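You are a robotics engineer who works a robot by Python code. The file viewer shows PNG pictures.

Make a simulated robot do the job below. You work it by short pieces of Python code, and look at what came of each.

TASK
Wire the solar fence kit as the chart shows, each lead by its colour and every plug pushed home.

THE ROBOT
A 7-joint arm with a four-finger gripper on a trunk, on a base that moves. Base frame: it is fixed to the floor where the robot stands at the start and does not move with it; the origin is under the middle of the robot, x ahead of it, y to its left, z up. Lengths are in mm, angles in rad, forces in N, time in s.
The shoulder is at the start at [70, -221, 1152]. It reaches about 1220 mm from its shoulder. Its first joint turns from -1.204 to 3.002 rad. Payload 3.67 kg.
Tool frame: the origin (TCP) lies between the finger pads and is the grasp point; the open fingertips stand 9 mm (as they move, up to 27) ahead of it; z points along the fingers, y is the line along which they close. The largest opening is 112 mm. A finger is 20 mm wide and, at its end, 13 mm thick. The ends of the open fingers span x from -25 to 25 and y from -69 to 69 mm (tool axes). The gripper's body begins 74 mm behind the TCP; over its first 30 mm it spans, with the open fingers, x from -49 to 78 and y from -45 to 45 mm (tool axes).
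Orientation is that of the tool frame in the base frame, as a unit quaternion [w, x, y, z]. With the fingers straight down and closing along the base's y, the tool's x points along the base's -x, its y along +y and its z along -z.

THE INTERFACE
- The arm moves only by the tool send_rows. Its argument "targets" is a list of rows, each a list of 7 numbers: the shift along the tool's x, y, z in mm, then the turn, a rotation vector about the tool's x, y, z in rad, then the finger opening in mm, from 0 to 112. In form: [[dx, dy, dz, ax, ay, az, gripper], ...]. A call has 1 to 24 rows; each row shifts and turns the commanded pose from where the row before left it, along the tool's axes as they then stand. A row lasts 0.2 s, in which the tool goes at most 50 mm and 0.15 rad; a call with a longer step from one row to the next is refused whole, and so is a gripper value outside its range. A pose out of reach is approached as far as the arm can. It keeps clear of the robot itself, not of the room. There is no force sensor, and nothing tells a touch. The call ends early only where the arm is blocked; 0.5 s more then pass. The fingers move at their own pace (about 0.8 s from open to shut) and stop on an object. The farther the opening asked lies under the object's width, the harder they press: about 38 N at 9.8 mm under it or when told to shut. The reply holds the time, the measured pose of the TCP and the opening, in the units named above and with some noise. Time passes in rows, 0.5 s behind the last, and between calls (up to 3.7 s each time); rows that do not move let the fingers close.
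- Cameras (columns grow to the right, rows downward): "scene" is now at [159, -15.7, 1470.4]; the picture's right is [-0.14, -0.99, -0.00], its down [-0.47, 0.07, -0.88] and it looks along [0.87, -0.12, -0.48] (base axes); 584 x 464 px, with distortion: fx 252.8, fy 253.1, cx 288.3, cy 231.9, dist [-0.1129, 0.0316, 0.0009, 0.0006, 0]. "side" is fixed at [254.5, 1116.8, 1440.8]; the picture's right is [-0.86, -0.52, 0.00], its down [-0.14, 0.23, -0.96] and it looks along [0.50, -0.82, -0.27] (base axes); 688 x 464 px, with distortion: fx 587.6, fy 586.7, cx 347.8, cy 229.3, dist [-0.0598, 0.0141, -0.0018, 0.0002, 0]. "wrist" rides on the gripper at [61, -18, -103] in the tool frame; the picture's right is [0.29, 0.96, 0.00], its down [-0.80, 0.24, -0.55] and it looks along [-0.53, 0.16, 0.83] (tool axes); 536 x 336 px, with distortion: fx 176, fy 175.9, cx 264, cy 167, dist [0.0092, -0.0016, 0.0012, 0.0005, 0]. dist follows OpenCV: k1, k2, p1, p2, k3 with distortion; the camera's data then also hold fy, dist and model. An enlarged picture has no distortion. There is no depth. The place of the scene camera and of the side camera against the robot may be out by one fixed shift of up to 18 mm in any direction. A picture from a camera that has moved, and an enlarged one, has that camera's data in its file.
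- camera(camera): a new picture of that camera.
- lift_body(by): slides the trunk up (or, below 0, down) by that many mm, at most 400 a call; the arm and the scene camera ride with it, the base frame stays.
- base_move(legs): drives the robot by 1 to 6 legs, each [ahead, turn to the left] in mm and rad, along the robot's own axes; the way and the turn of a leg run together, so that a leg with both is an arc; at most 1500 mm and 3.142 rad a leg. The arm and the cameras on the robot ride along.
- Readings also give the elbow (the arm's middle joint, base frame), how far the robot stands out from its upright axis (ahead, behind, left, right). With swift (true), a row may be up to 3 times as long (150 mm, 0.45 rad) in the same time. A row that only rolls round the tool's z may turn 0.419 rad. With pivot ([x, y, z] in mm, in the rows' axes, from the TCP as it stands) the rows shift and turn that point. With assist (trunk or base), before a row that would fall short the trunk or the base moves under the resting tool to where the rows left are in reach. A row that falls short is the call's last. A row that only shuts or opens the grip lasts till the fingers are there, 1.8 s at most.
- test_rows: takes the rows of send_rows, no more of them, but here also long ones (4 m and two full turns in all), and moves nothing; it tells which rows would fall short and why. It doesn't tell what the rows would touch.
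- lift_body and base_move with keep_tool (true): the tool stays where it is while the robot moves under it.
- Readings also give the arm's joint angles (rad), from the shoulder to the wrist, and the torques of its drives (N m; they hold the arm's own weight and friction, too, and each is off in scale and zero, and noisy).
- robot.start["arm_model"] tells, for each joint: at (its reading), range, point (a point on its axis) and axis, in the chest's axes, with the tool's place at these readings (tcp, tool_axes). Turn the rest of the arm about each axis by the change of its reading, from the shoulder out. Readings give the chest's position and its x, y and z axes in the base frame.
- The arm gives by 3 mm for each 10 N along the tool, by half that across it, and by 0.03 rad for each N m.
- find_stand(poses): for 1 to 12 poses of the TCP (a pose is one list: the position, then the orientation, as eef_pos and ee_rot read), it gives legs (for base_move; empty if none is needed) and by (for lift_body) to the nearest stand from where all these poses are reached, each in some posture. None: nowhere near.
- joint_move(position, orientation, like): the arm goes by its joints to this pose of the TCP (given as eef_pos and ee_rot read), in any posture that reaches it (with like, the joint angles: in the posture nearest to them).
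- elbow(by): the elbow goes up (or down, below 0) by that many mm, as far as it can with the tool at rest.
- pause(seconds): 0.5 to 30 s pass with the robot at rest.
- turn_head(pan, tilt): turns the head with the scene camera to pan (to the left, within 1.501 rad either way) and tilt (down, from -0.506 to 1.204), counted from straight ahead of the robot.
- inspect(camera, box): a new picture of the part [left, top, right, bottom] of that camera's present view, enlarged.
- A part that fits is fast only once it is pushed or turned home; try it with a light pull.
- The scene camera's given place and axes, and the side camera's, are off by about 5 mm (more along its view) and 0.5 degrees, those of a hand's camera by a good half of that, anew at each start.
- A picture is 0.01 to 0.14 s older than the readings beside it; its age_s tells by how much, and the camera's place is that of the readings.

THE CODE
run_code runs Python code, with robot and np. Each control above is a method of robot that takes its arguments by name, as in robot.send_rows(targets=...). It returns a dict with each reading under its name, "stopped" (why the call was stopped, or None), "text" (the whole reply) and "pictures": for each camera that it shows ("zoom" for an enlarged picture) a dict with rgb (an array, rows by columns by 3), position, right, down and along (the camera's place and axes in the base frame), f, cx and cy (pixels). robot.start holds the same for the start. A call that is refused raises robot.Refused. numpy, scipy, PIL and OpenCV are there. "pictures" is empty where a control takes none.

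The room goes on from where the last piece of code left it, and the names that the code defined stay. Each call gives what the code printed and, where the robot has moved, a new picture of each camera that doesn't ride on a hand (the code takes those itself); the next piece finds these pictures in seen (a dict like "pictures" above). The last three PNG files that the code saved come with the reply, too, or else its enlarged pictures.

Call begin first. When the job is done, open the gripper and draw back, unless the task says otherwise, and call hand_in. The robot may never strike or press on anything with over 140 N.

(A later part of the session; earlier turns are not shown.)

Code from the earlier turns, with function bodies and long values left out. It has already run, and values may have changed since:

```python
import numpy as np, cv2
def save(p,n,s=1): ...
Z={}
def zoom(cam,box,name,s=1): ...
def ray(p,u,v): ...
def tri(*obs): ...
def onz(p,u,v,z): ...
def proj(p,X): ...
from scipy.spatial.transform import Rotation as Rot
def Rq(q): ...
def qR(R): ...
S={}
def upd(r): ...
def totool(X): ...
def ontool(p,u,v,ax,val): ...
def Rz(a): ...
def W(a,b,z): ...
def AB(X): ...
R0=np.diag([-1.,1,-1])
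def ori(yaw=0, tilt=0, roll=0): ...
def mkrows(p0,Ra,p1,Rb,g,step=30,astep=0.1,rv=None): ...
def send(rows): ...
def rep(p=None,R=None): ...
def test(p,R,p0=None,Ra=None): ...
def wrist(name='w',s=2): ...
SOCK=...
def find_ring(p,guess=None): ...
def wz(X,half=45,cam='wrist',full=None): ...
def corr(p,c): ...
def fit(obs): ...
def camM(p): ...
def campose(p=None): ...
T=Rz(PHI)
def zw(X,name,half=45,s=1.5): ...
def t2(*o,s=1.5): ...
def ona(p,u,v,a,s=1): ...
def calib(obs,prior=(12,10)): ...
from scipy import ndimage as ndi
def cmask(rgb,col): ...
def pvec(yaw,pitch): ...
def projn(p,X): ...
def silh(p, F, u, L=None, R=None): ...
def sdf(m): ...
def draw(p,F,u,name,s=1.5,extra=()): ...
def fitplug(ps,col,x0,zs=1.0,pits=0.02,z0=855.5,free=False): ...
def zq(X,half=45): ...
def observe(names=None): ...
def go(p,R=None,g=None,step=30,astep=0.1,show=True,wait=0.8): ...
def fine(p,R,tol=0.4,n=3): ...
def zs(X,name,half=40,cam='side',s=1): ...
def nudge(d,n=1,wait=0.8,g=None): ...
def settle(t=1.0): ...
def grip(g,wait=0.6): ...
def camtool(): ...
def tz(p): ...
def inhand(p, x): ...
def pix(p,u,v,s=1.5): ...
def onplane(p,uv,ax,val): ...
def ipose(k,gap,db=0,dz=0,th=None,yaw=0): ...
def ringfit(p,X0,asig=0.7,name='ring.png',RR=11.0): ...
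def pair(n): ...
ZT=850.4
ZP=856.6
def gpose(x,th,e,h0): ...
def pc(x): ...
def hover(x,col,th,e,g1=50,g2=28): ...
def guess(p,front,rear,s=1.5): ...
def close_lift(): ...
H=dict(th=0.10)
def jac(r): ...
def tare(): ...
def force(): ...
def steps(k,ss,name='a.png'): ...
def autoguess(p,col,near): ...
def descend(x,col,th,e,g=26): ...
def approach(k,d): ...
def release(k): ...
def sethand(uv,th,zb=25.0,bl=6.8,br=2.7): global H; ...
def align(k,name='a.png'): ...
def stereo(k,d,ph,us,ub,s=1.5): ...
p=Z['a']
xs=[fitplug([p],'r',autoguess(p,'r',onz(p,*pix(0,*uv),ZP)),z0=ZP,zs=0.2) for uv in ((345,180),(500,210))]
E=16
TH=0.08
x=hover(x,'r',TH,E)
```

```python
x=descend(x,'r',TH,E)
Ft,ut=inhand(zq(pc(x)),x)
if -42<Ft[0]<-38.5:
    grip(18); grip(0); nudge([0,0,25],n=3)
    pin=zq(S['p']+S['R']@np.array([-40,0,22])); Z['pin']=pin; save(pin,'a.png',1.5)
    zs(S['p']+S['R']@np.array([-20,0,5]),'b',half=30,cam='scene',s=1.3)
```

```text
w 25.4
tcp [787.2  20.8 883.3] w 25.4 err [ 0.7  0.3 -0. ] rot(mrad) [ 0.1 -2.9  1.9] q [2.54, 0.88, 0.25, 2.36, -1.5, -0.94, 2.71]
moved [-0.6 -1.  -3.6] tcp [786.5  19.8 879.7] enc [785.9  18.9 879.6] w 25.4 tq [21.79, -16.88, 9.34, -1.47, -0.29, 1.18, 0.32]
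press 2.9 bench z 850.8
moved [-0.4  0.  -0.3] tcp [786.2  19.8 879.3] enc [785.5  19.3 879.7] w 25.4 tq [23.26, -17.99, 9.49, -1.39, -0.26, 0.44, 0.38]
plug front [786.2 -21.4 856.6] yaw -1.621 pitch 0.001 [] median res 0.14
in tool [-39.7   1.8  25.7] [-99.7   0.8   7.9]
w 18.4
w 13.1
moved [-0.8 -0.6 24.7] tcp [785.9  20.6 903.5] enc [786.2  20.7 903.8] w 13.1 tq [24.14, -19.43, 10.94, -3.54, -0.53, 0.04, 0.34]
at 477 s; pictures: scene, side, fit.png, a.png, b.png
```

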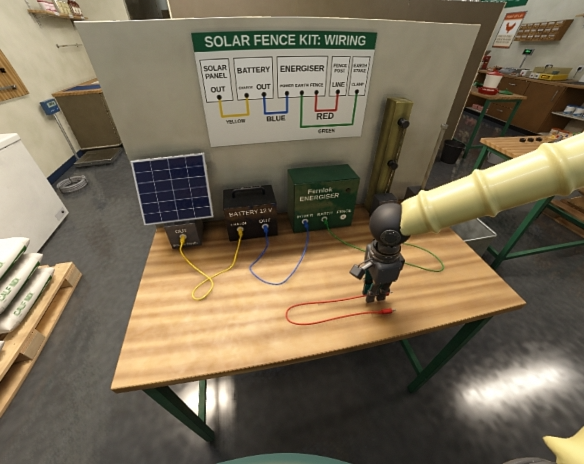

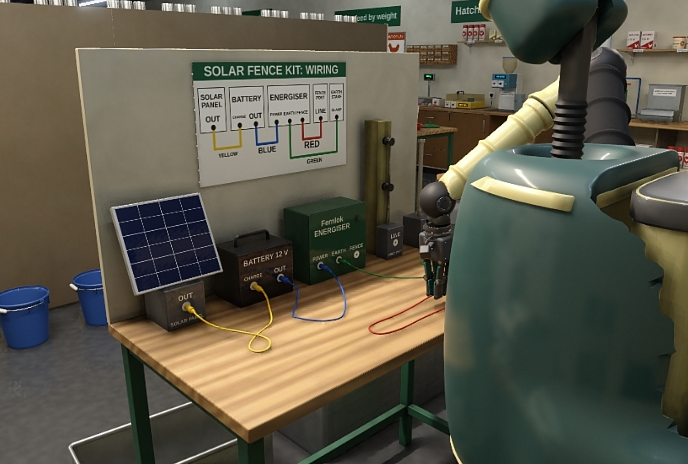

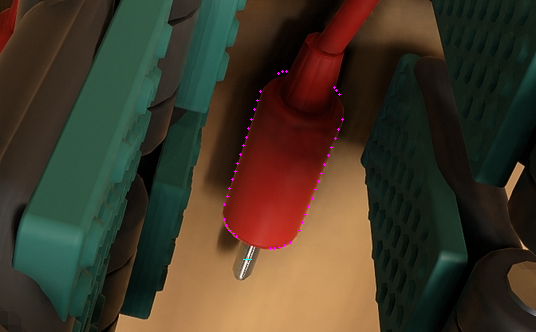

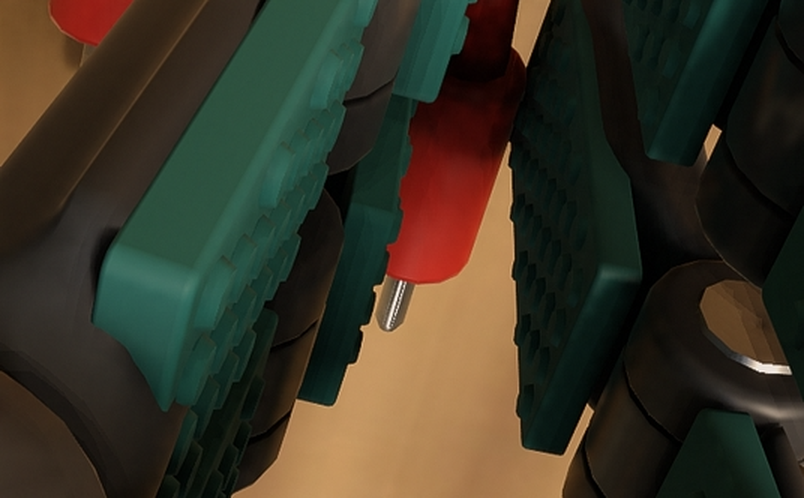

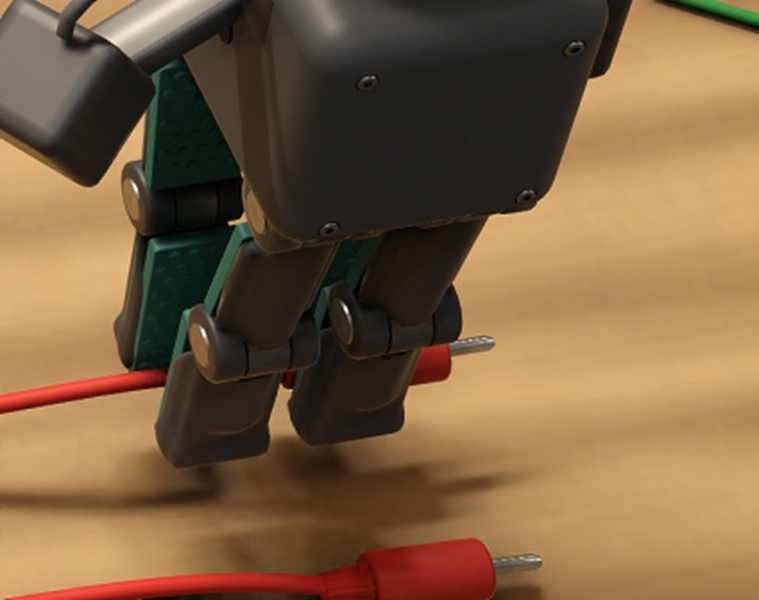

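```python
sethand((391,318),0.11,zb=26.9,bl=12,br=2)
def ori2(th,roll): return T@Rot.from_rotvec([roll,0,0]).as_matrix()@Rot.from_rotvec([0,-th,0]).as_matrix()@R0
def ipose2(k,gap,roll,dz=0):
    R=ori2(H['th'],roll); return SOCK[k]+W(-gap,0,dz)-R@H['F'],R
go(W(810,25,960),ori(-1.3,TH),step=20)
go(W(890,0,975),ori(-0.3,0.1),step=20)
P,R=ipose2('fence',80,0.3,dz=30); go(P,R,step=15)
P,R=ipose2('fence',28,0.3); go(P,R,step=15,wait=1.5)
d=align('fence')
zs(SOCK['fence']+W(-15,0,55),'b',half=40,cam='scene',s=1.5)
zs(SOCK['fence']+W(-15,0,5),'c',half=35,s=1.3)
```

```text
{'th': 0.11, 'br': 2, 'B': array([-53.6,   2.2,  26.9]), 'F': array([-41.7,   2.2,  26. ])}
tcp [810.7  24.  959. ] w 13.1 err [ 0.7 -1.  -1. ] rot(mrad) [-2.2  0.9 -1.9] q [2.66, 0.9, 0.31, 2.33, -1.35, -1.05, 2.28]
tcp [889.9   0.3 975.2] w 13.1 err [-0.1  0.3  0.2] rot(mrad) [ 1.5 -0.5 -1.9] q [2.58, 0.98, 0.44, 2.17, -1.36, -1.1, 1.17]
tcp [983.  -21.  947.7] w 12.8 err [-0.1 -0.2 -0.8] rot(mrad) [-1.   7.   0.6] q [2.34, 1.07, 0.59, 1.89, -1.1, -0.97, 0.52]
tcp [1034.5  -22.1  919.9] w 12.8 err [-0.6 -1.3  1.4] rot(mrad) [-2.6 -2.9 -3.4] q [2.22, 0.99, 0.64, 1.76, -1.05, -0.92, 0.45]
socket-ball [15.9  1.4 -0.7]  tip gap 13.9 ring vs map [-0.1 -0.1  0.9] 83 res 0.03
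at 488 s; pictures: scene, side, a.png, b.png, c.png
```

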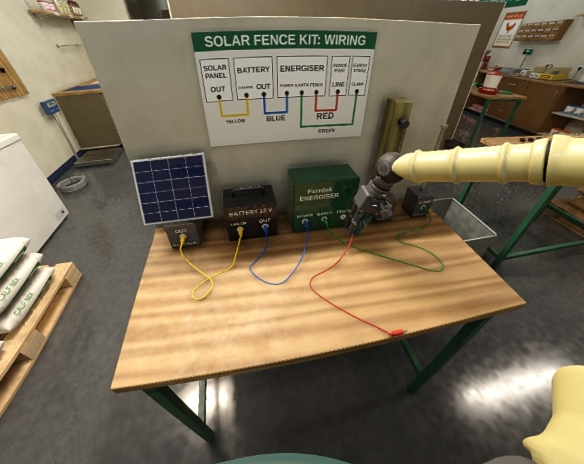

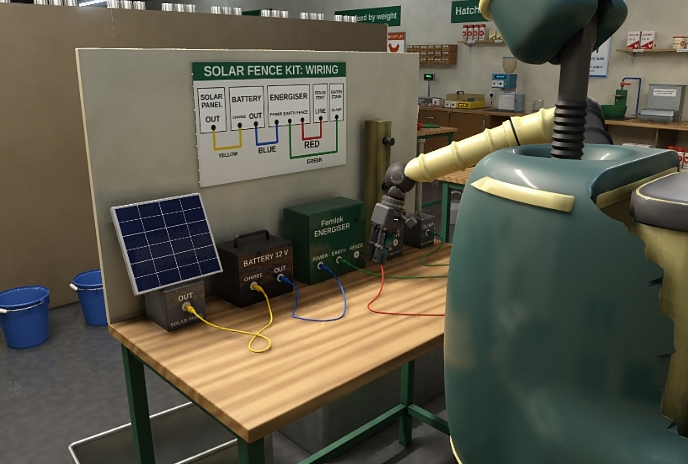

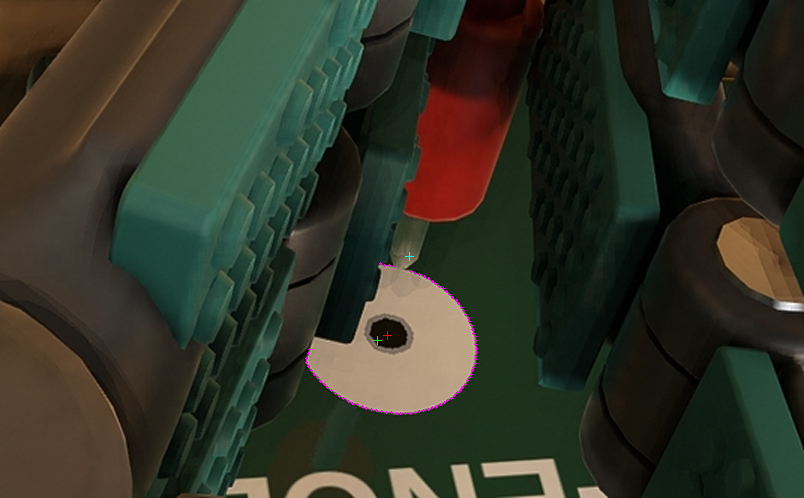

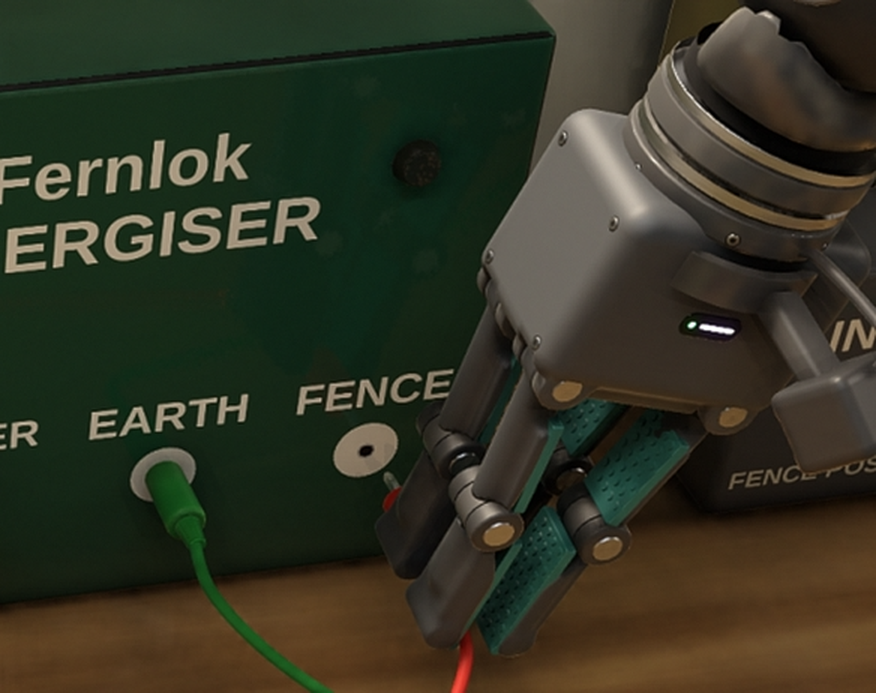

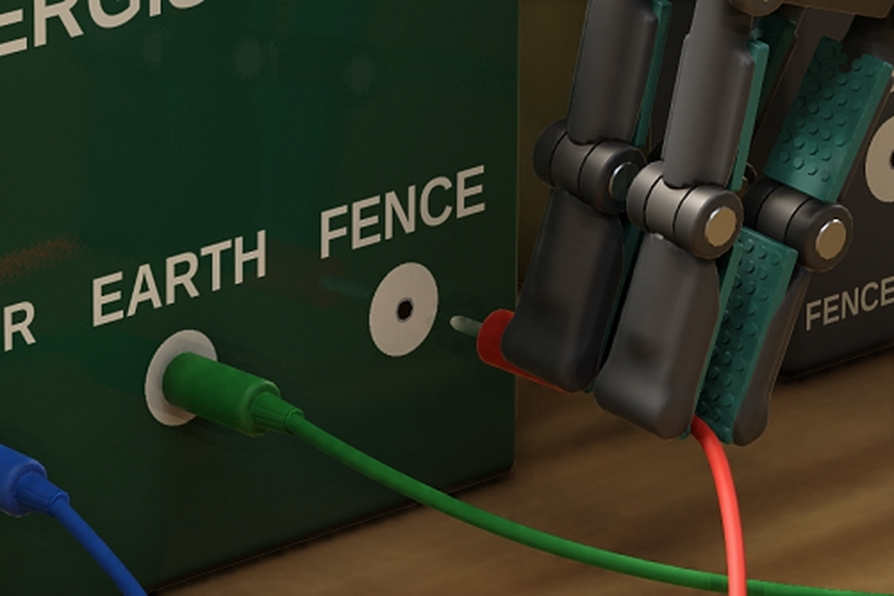

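```python
p=zoom('scene',[300,270,440,360],'e',1.5)
prev=seen['scene']
r=robot.pause(seconds=2); upd(r); S['p'],S['R']=(S['p']+campose()[0])/2,S['R']
p=zoom('scene',[370,310,430,355],'f',1.5)
```

```text
at 490 s; pictures: scene, side, e.png, f.png
```

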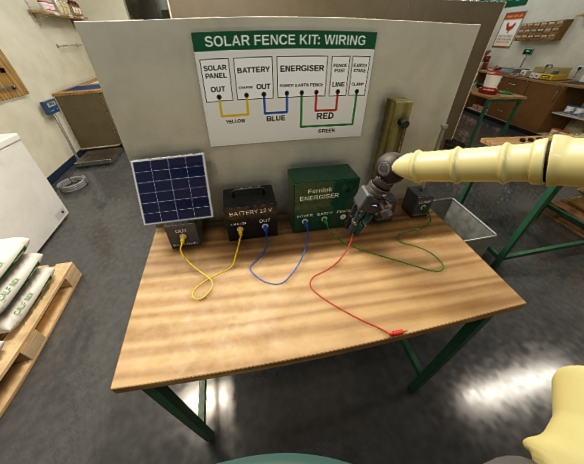

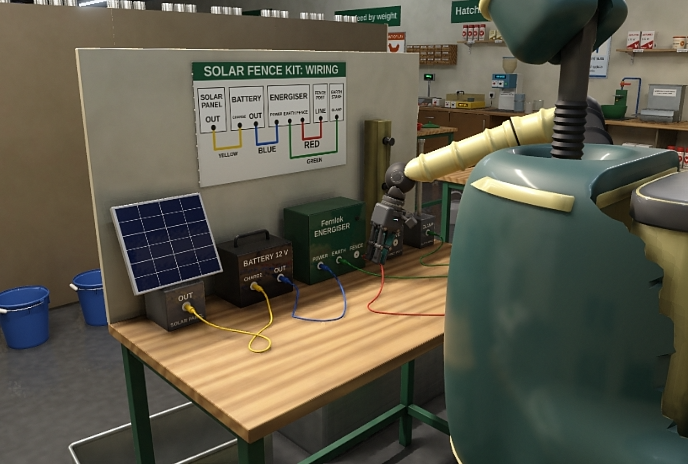

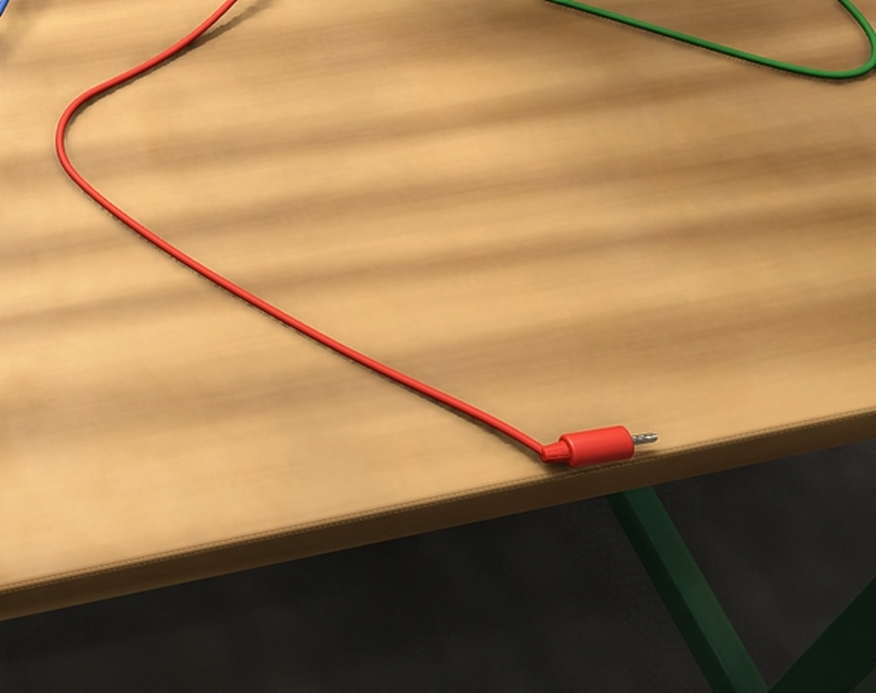

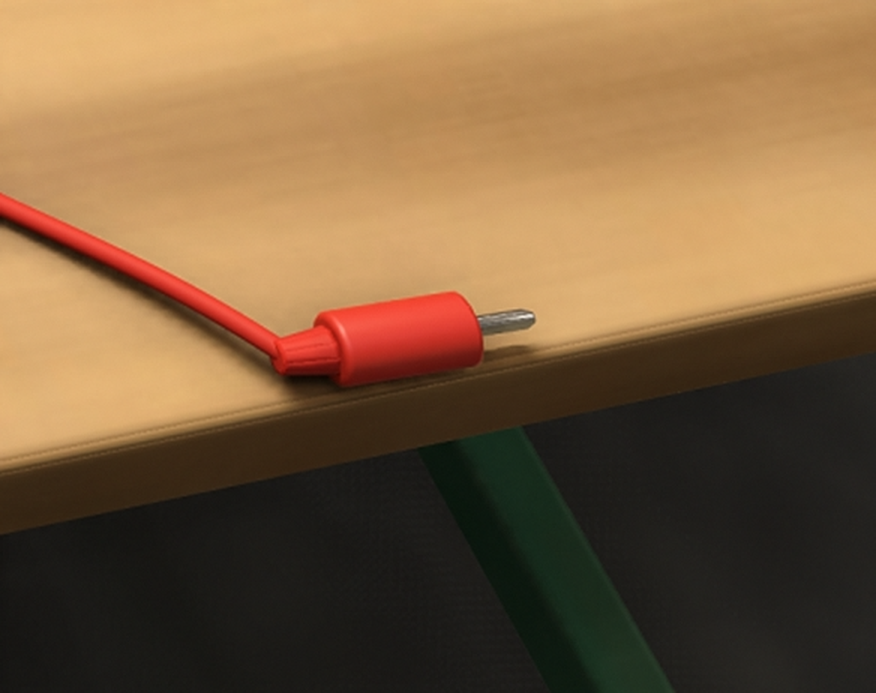

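```python
p=Z['f']; dz=6
for n,uv,z in [('edge',(0,470),ZT),('edge',(440,378),ZT),('edge',(870,290),ZT),('body front',(470,328),ZP),('body rear',(332,348),ZP),('tip',(533,318),ZP),('relief',(278,357),ZP)]:
    print(n,AB(onz(p,*pix(0,*uv),z+dz)))
p=Z['e']
for uv in [(545,452),(400,380),(250,297),(120,214),(62,145),(85,97),(170,52)]: print(AB(onz(p,*pix(0,*uv),ZT+dz+2)))
hb=Z['b']; print('head check',AB(onz(hb,*pix(0,365,450),SOCK['fence'][2])),AB(SOCK['fence']))
```

```text
edge [669.6  83.7 856.4]
edge [669.9  -3.3 856.4]
edge [669.9 -91.7 856.4]
body front [675.  -10.3 862.6]
body rear [676.4  16.6 862.6]
tip [674.5 -22.8 862.6]
relief [676.8  27.2 862.6]
[679.6  23.5 858.4]
[721.4  68.6 858.4]
[772.4 117.7 858.4]
[826.9 162.6 858.4]
[871.8 179.  858.4]
[899.2 159.5 858.4]
[920.  107.2 858.4]
head check [1116.4   -7.1  898.8] [1107.4  -12.3  898.8]
at 490 s; pictures: none, as the robot has not moved
```

```python
def freeplug(name='f',box=[330,270,430,350]):
    p=robot.inspect(camera='scene',box=box)['pictures']['zoom']; Z[name]=p; save(p,name+'.png',1.2)
    m=cmask(p['rgb'],'r'); dt=ndi.distance_transform_edt(m); vv,uu=np.nonzero(dt>0.75*dt.max())
    X=AB(onz(p,uu.mean(),vv.mean(),ZP+6)); print('free plug',X,'margin %.1f'%(X[0]-669.9),'r px %.1f'%dt.max()); return X
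X=freeplug()
for a,b,z,ro in [(1020,5,928,0.25),(1010,45,945,0.15),(1005,100,975,0.05)]:
    go(W(a,b,z),ori2(0.1,ro),step=6,astep=0.03); X2=freeplug()
    if X2[0]<X[0]-1.2: print('went outward'); break
```

```text
free plug [675.7   4.6 862.6] margin 5.8 r px 15.8
tcp [1019.7    5.9  927.6] w 12.8 err [-0.3  0.9 -0.4] rot(mrad) [ 7.4 -5.9  4.8] q [2.26, 0.96, 0.61, 1.83, -1.09, -0.92, 0.54]
free plug [674.7   4.6 862.6] margin 4.8 r px 16.0
tcp [1010.7   45.5  945.6] w 12.8 err [0.7 0.5 0.6] rot(mrad) [-2.6  7.4  3.9] q [2.31, 0.85, 0.59, 1.88, -1.14, -0.94, 0.68]
free plug [675.1   4.7 862.6] margin 5.2 r px 15.8
tcp [1005.1   99.3  974.5] w 12.8 err [ 0.1 -0.7 -0.5] rot(mrad) [ 0.1 -4.8 -3.8] q [2.34, 0.73, 0.61, 1.92, -1.18, -0.96, 0.84]
free plug [675.4   4.9 862.6] margin 5.5 r px 16.0
at 499 s; pictures: scene, side, f.png
```

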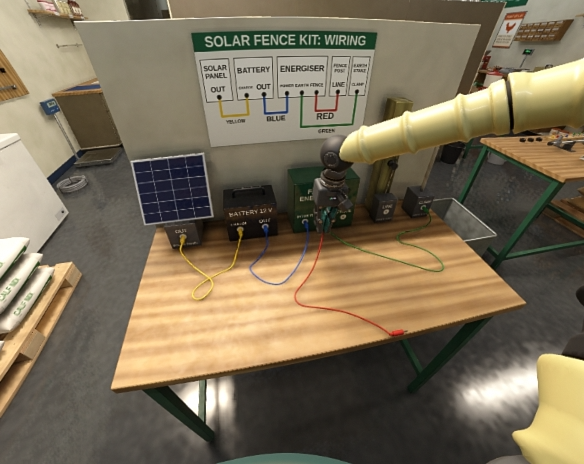

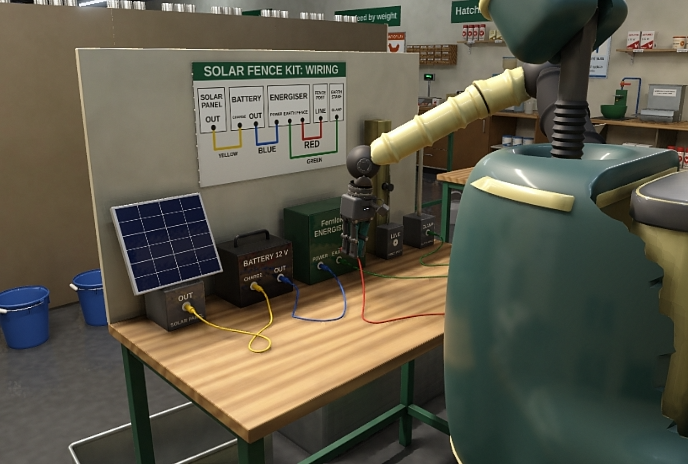

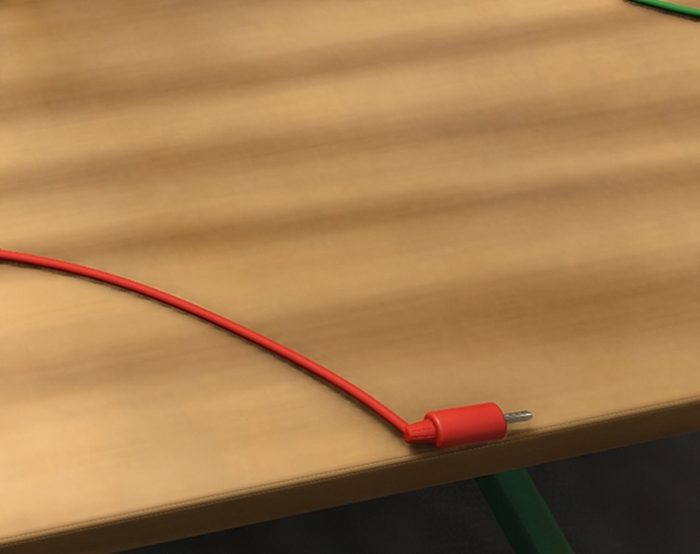

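```python
X=X2
for a,b,z in [(1005,160,995),(1005,220,1015),(1008,270,1030),(1012,315,1045)]:
    go(W(a,b,z),ori2(0.1,0),step=8,astep=0.03); X2=freeplug(box=[290,250,430,350])
    if X2[0]<X[0]-1.5: print('went outward'); break
    X=X2
```

```text
tcp [1004.8  161.4  994.8] w 12.8 err [-0.2  1.4 -0.2] rot(mrad) [-5.9 -2.  -3.6] q [2.35, 0.6, 0.65, 1.92, -1.14, -0.98, 0.93]
free plug [676.    5.  862.6] margin 6.1 r px 11.4
tcp [1005.8  219.2 1016.1] w 12.8 err [ 0.8 -0.8  1.1] rot(mrad) [ 2.5 -3.8  3.4] q [2.35, 0.52, 0.7, 1.9, -1.09, -0.99, 0.97]
free plug [676.    4.7 862.6] margin 6.1 r px 11.4
tcp [1007.4  270.6 1029.1] w 12.8 err [-0.6  0.6 -0.9] rot(mrad) [4.6 5.4 3.9] q [2.33, 0.45, 0.76, 1.86, -1.04, -1.01, 1.01]
free plug [687.4   4.2 862.6] margin 17.5 r px 11.7
tcp [1012.8  315.4 1044.4] w 12.8 err [ 0.8  0.4 -0.6] rot(mrad) [-6.4 -0.8 -4.2] q [2.32, 0.38, 0.8, 1.81, -1.02, -1.03, 1.05]
free plug [791.3   2.  862.6] margin 121.4 r px 10.0
at 510 s; pictures: scene, side, f.png
```

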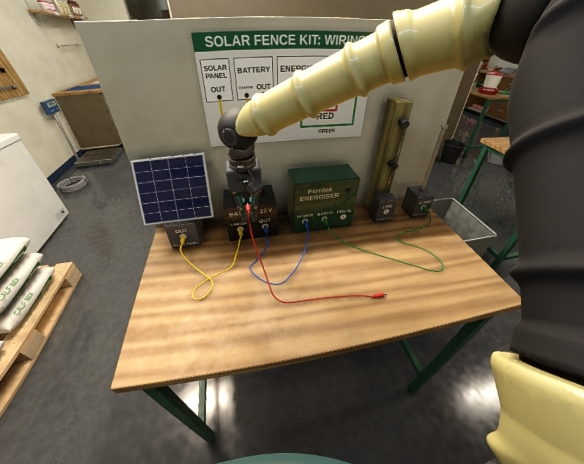

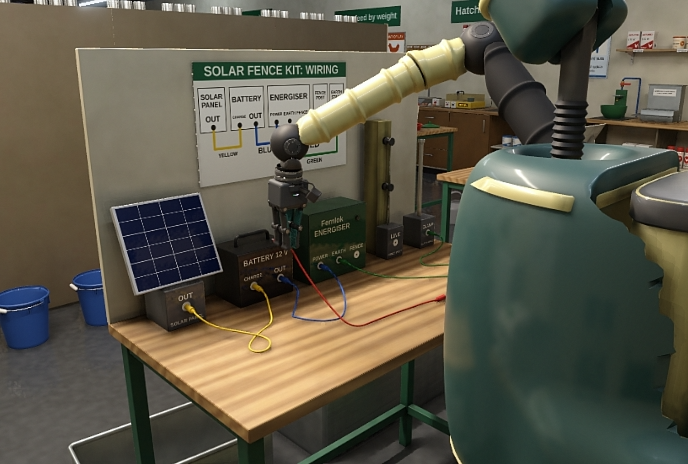

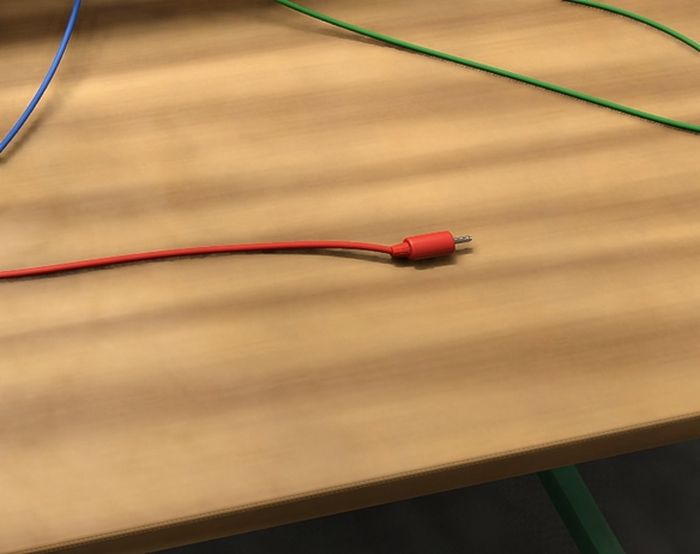

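```python
BOX=[270,240,430,350]
for a,b,z in [(1015,360,1055),(1018,400,1065)]:
    go(W(a,b,z),ori2(0.1,0),step=8,astep=0.03); X=freeplug(box=BOX)
```

```text
tcp [1015.2  359.6 1055.1] w 12.8 err [ 0.2 -0.4  0.1] rot(mrad) [ 1.  -1.8 -6.1] q [2.31, 0.31, 0.84, 1.76, -0.98, -1.05, 1.07]
free plug [883.3   5.1 862.6] margin 213.4 r px 8.0
tcp [1018.   399.1 1065.9] w 12.8 err [-0.  -0.9  0.9] rot(mrad) [ 0.8 -1.3  6.1] q [2.3, 0.25, 0.88, 1.71, -0.96, -1.07, 1.08]
free plug [902.8  17.4 862.6] margin 232.9 r px 8.0
at 515 s; pictures: scene, side, f.png
```

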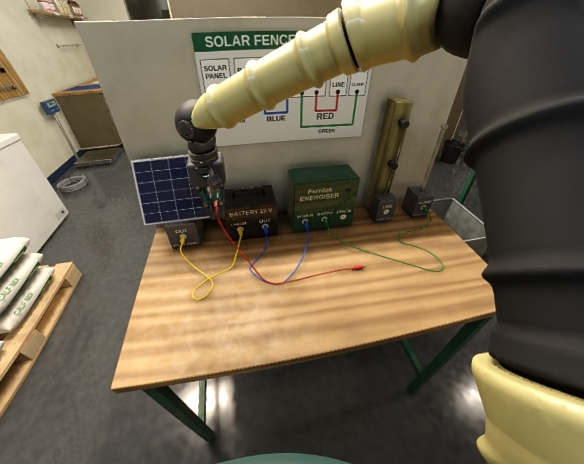

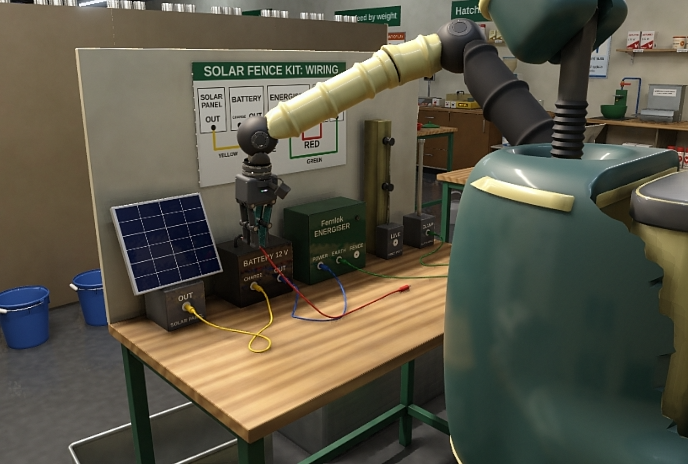

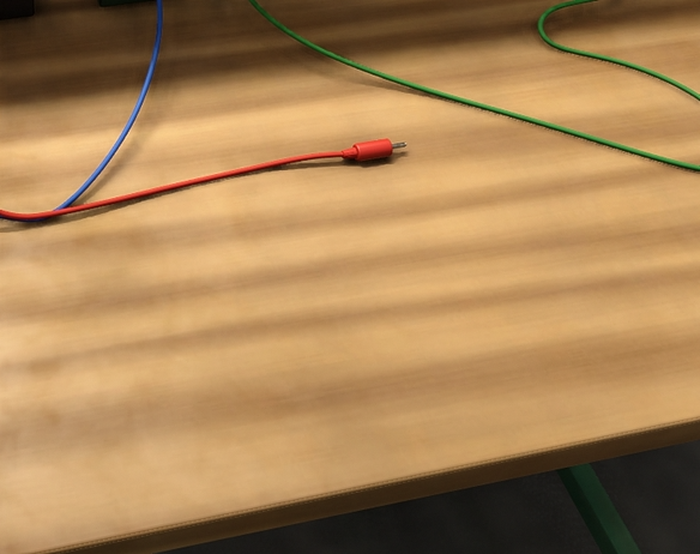

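```python
for a,b,z in [(1012,300,1060),(1008,200,1040),(1002,110,1005),(995,40,975)]:
    go(W(a,b,z),ori2(0.1,0),step=12,astep=0.03); X=freeplug(box=BOX)
    if X[0]<760: break
```

```text
tcp [1011.1  300.8 1059.6] w 12.8 err [-0.9  0.8 -0.4] rot(mrad) [ 3.4  5.2 -4.2] q [2.34, 0.41, 0.8, 1.82, -1.0, -1.05, 1.02]
free plug [904.3  17.5 862.6] margin 234.4 r px 7.3
tcp [1007.7  199.2 1039.8] w 12.8 err [-0.3 -0.8 -0.2] rot(mrad) [-2.1 -1.1  3.8] q [2.37, 0.56, 0.72, 1.89, -1.08, -1.04, 0.94]
free plug [909.4  17.8 862.6] margin 239.5 r px 7.3
tcp [1002.1  110.6 1003.5] w 12.8 err [ 0.1  0.6 -1.5] rot(mrad) [-0.1 -1.7 -4.1] q [2.39, 0.69, 0.62, 1.92, -1.16, -1.02, 0.86]
free plug [916.9  17.6 862.6] margin 247.0 r px 7.3
tcp [995.3  39.9 976.3] w 12.8 err [ 0.3 -0.1  1.3] rot(mrad) [ 0.6 -0.7 -4.3] q [2.4, 0.8, 0.55, 1.93, -1.22, -1.01, 0.79]
free plug [939.1  17.8 862.6] margin 269.2 r px 7.1
at 527 s; pictures: scene, side, f.png
```

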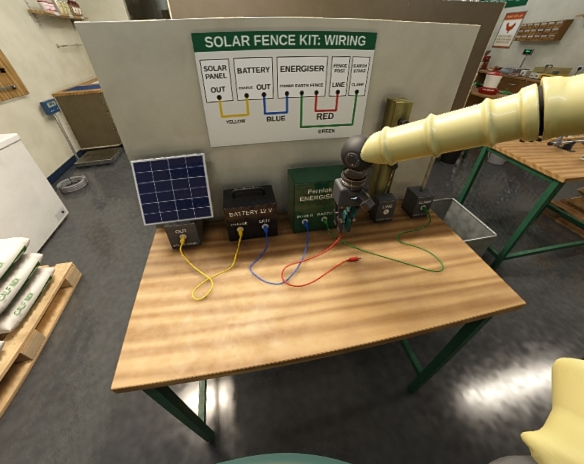

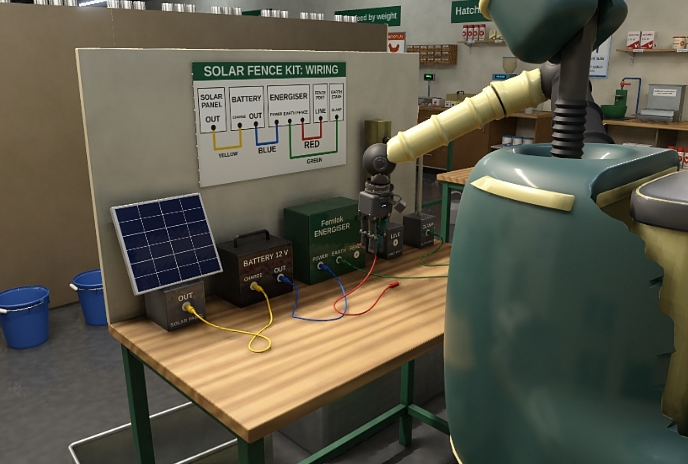

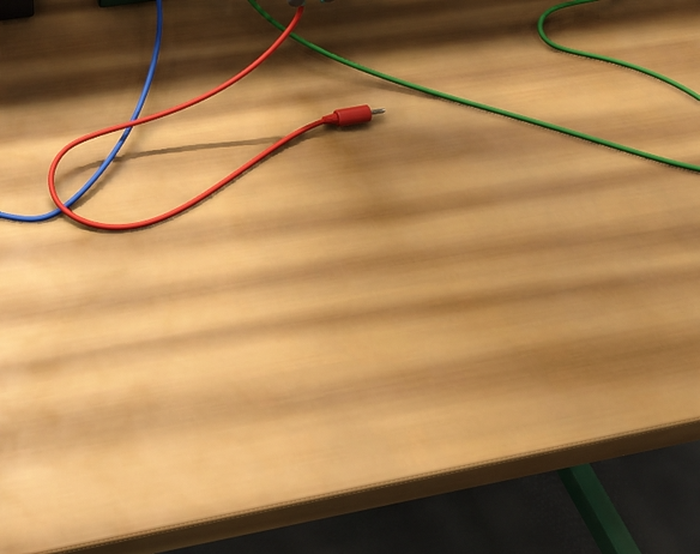

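```python
P,R=ipose2('fence',60,0.3,dz=20); go(P,R,step=10,astep=0.05); X=freeplug(box=BOX)
P,R=ipose2('fence',28,0.3); go(P,R,step=8,wait=1.5); X=freeplug(box=BOX)
d=align('fence')
zs(SOCK['fence']+W(-15,0,5),'c',half=35,s=1.3)
```

```text
tcp [1003.6  -21.3  937.9] w 12.8 err [ 0.5 -0.6 -0.6] rot(mrad) [-0.7  3.4  7.9] q [2.3, 1.03, 0.6, 1.84, -1.06, -0.95, 0.48]
free plug [949.6  18.  862.6] margin 279.7 r px 7.1
tcp [1034.3  -20.3  919.7] w 12.8 err [-0.8  0.4  1.2] rot(mrad) [-1.4 -2.5  1.6] q [2.22, 0.99, 0.63, 1.76, -1.04, -0.92, 0.45]
free plug [949.6  16.5 862.6] margin 279.7 r px 7.1
socket-ball [16.3 -0.2 -0.6]  tip gap 14.3 ring vs map [-0.2 -0.   1.7] 74 res 0.03
at 533 s; pictures: scene, side, f.png, a.png, c.png
```

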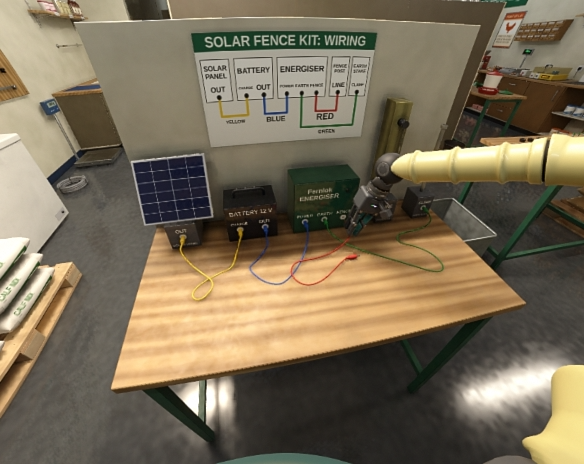

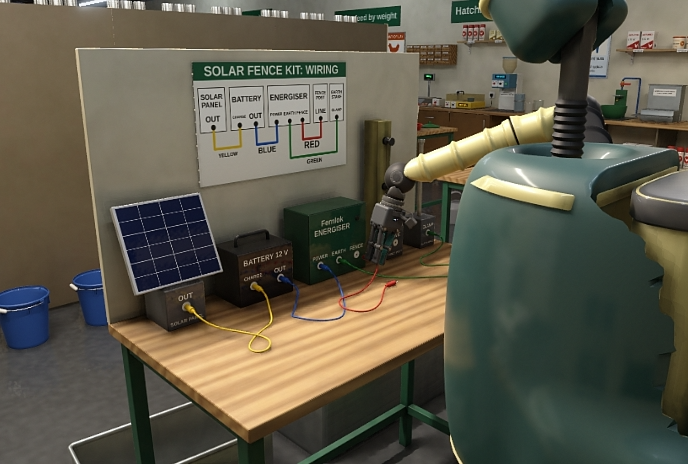

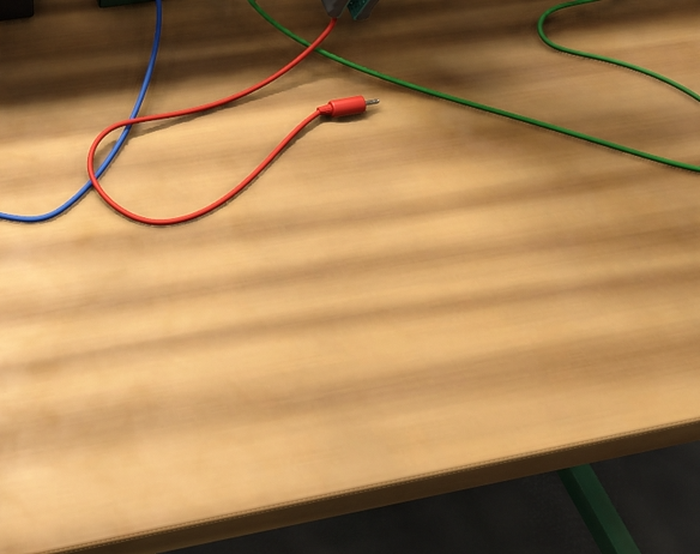

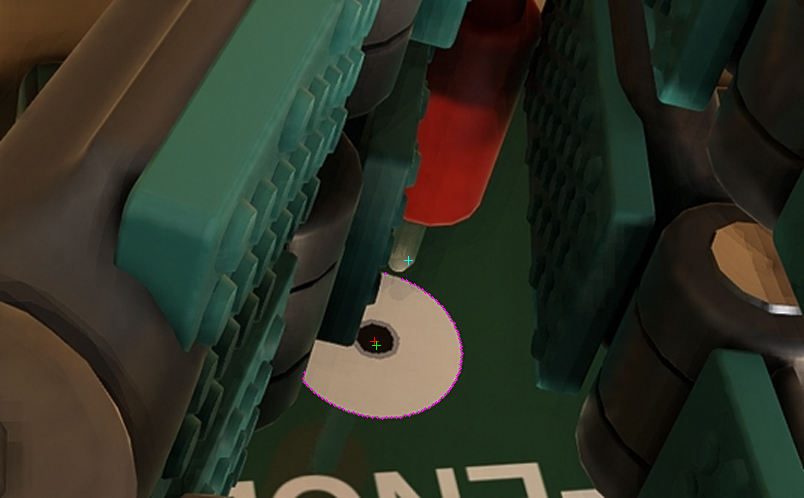

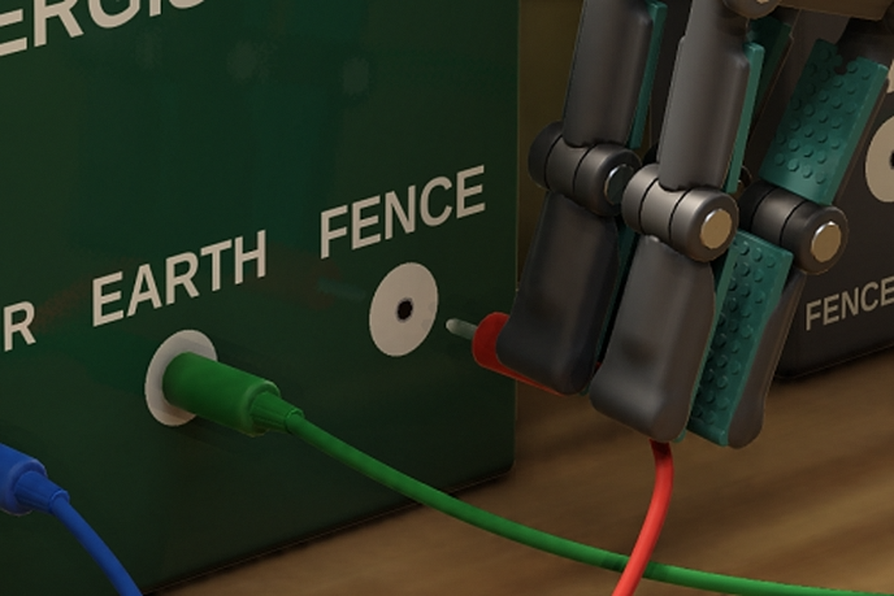

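```python
Z['pin']=Z['al']; sethand((401,259),0.11,zb=26.9,bl=12,br=2)
d=align('fence'); d2=stereo('fence',d,Z['c'],(404,309),(454,326),s=1.3)
dm=(d+d2)/2
nudge([dm[0]-6,dm[1],dm[2]],n=3,wait=1.5); d=align('fence')
zs(SOCK['fence']+W(-15,0,5),'c',half=35,s=1.3)
```

```text
{'th': 0.11, 'br': 2, 'B': array([-53.8,   1.4,  26.9]), 'F': array([-41.8,   1.4,  26. ])}
socket-ball [16.1  0.6 -0.4]  tip gap 14.1 ring vs map [-0.2 -0.   1.7] 74 res 0.03
stereo [15.5  0.4  0.2] res [0.6 0.9 0.1 0.5]
moved [10.2  1.  -0.5] tcp [1044.6  -19.3  919.2] enc [1044.1  -19.1  918.9] w 12.8 tq [36.5, -15.25, 16.08, -5.54, -0.18, 0.53, 0.3]
socket-ball [ 5.8 -0.2 -0.8]  tip gap 3.8 ring vs map [-0.1  0.   0.7] 63 res 0.03
at 535 s; pictures: scene, side, a.png, c.png
```

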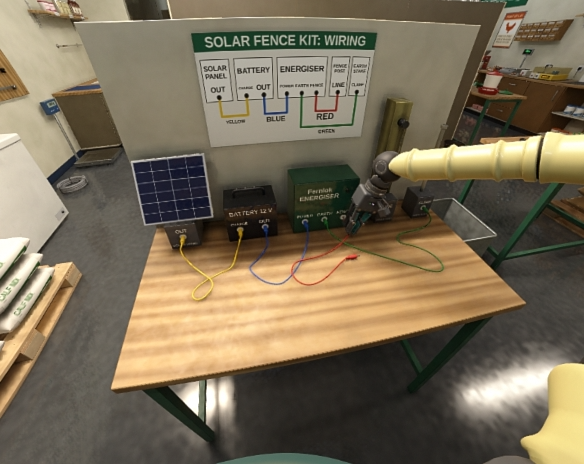

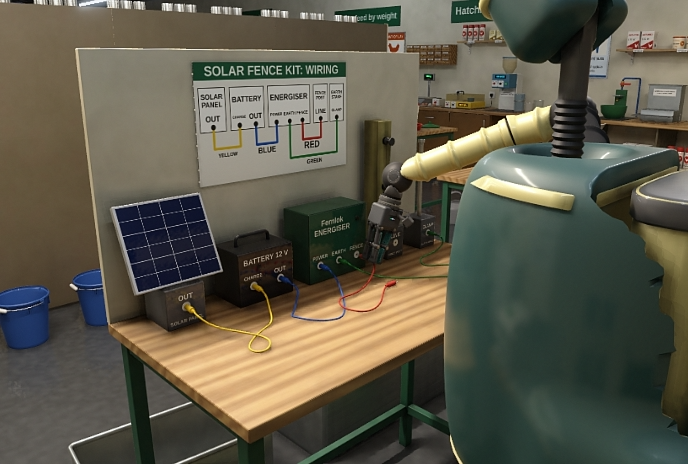

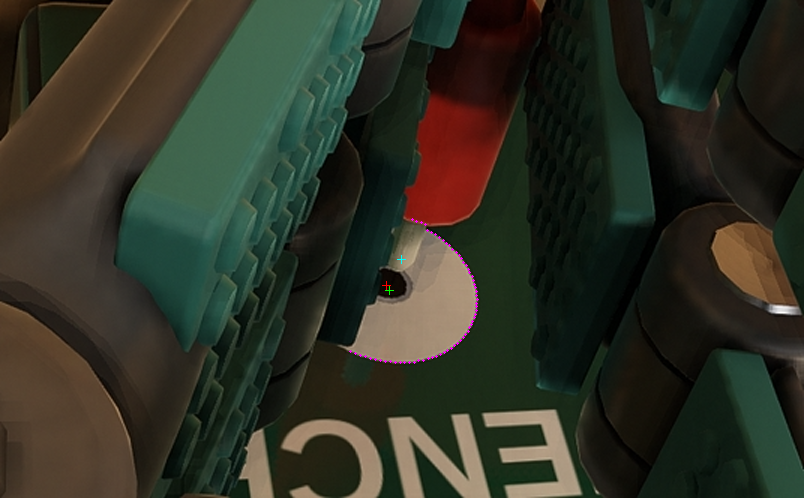

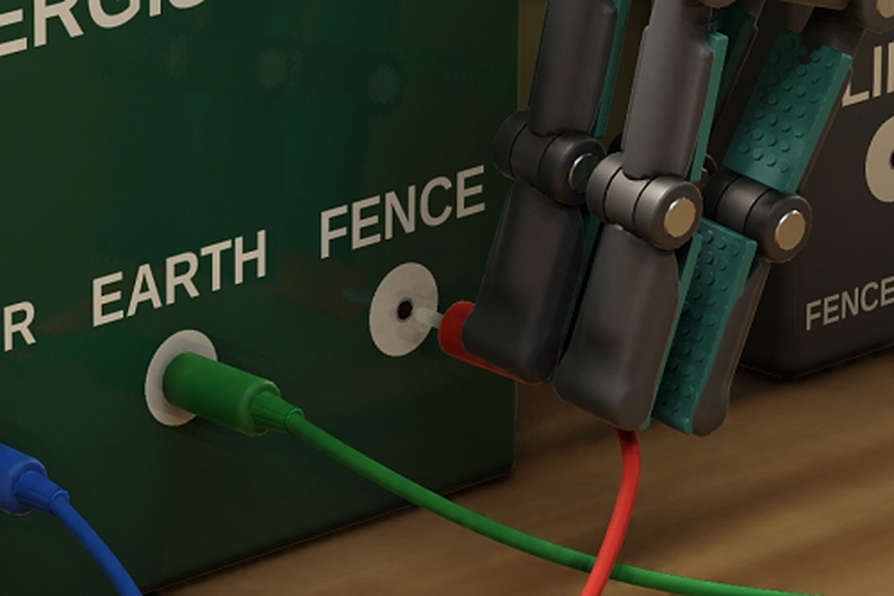

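```python
nudge([1.5,-0.2,-0.4]); tare()
steps('fence',[3,3,3])
zs(SOCK['fence']+W(-15,0,55),'b',half=55)
```

```text
moved [ 1.9 -0.1 -0.6] tcp [1046.4  -19.5  918.6] enc [1047.  -20.  919.] w 12.8 tq [36.37, -15.76, 16.13, -5.79, -0.18, 0.5, 0.31]
step 3 socket-front [14.1 -0.5  0.2] push [ 0.1 -0.1  0.2] tilt 0.113 w 12.8
step 3 socket-front [10.6 -0.4 -0.1] push [ 2.2  0.3 -0.4] tilt 0.113 w 12.8
step 3 socket-front [ 8.2 -0.2 -0.3] push [ 2.7 -0.1 -0.4] tilt 0.114 w 12.8
at 541 s; pictures: scene, side, a.png, b.png
```

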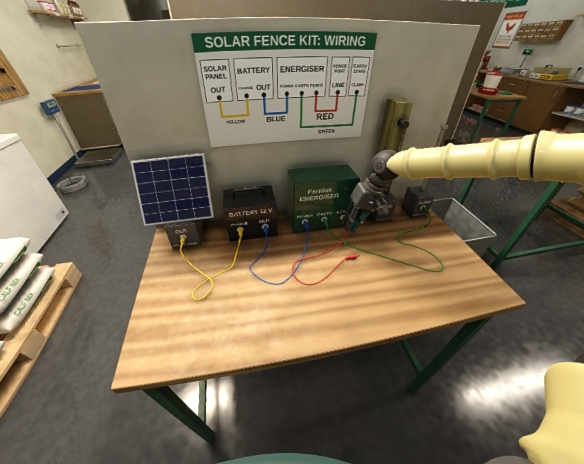

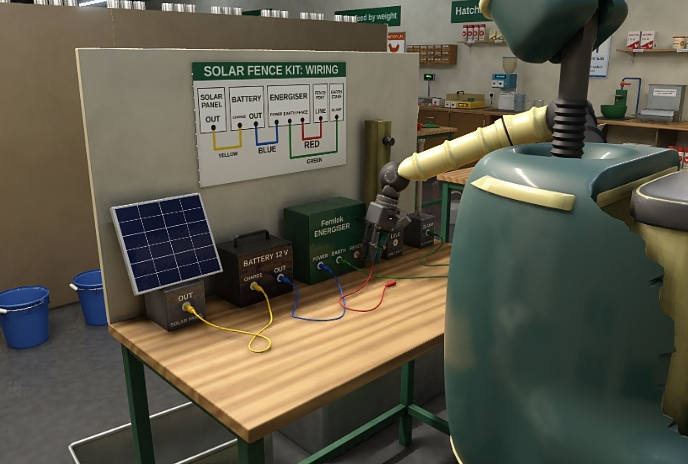

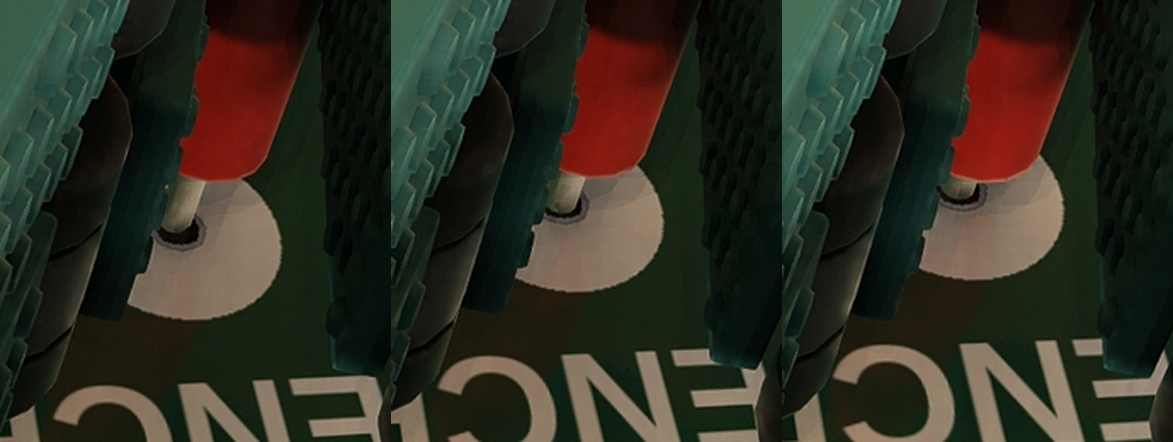

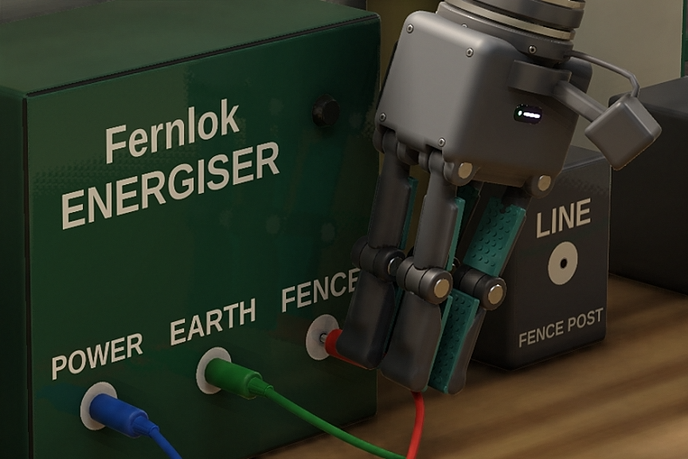

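```python
steps('fence',[3,3,3,2.5,2])
zs(SOCK['fence']+W(-15,0,55),'b',half=55)
```

```text
step 3 socket-front [ 5.6 -0.3  0.1] push [ 5.6 -1.   0.4] tilt 0.112 w 12.8
step 3 socket-front [ 4.8 -0.7 -0.7] push [11.2  1.1 -0.9] tilt 0.101 w 12.8
step 3 socket-front [ 2.2 -0.1 -0.6] push [ 8.  -0.3  0.5] tilt 0.103 w 12.8
step 2.5 socket-front [ 0.1 -0.3 -1.2] push [11.7 -1.7 -0.4] tilt 0.102 w 12.8
step 2 socket-front [ 0.4 -0.6  0.1] push [22.2  0.4 -1.8] tilt 0.095 w 12.8
at 548 s; pictures: scene, side, a.png, b.png
```

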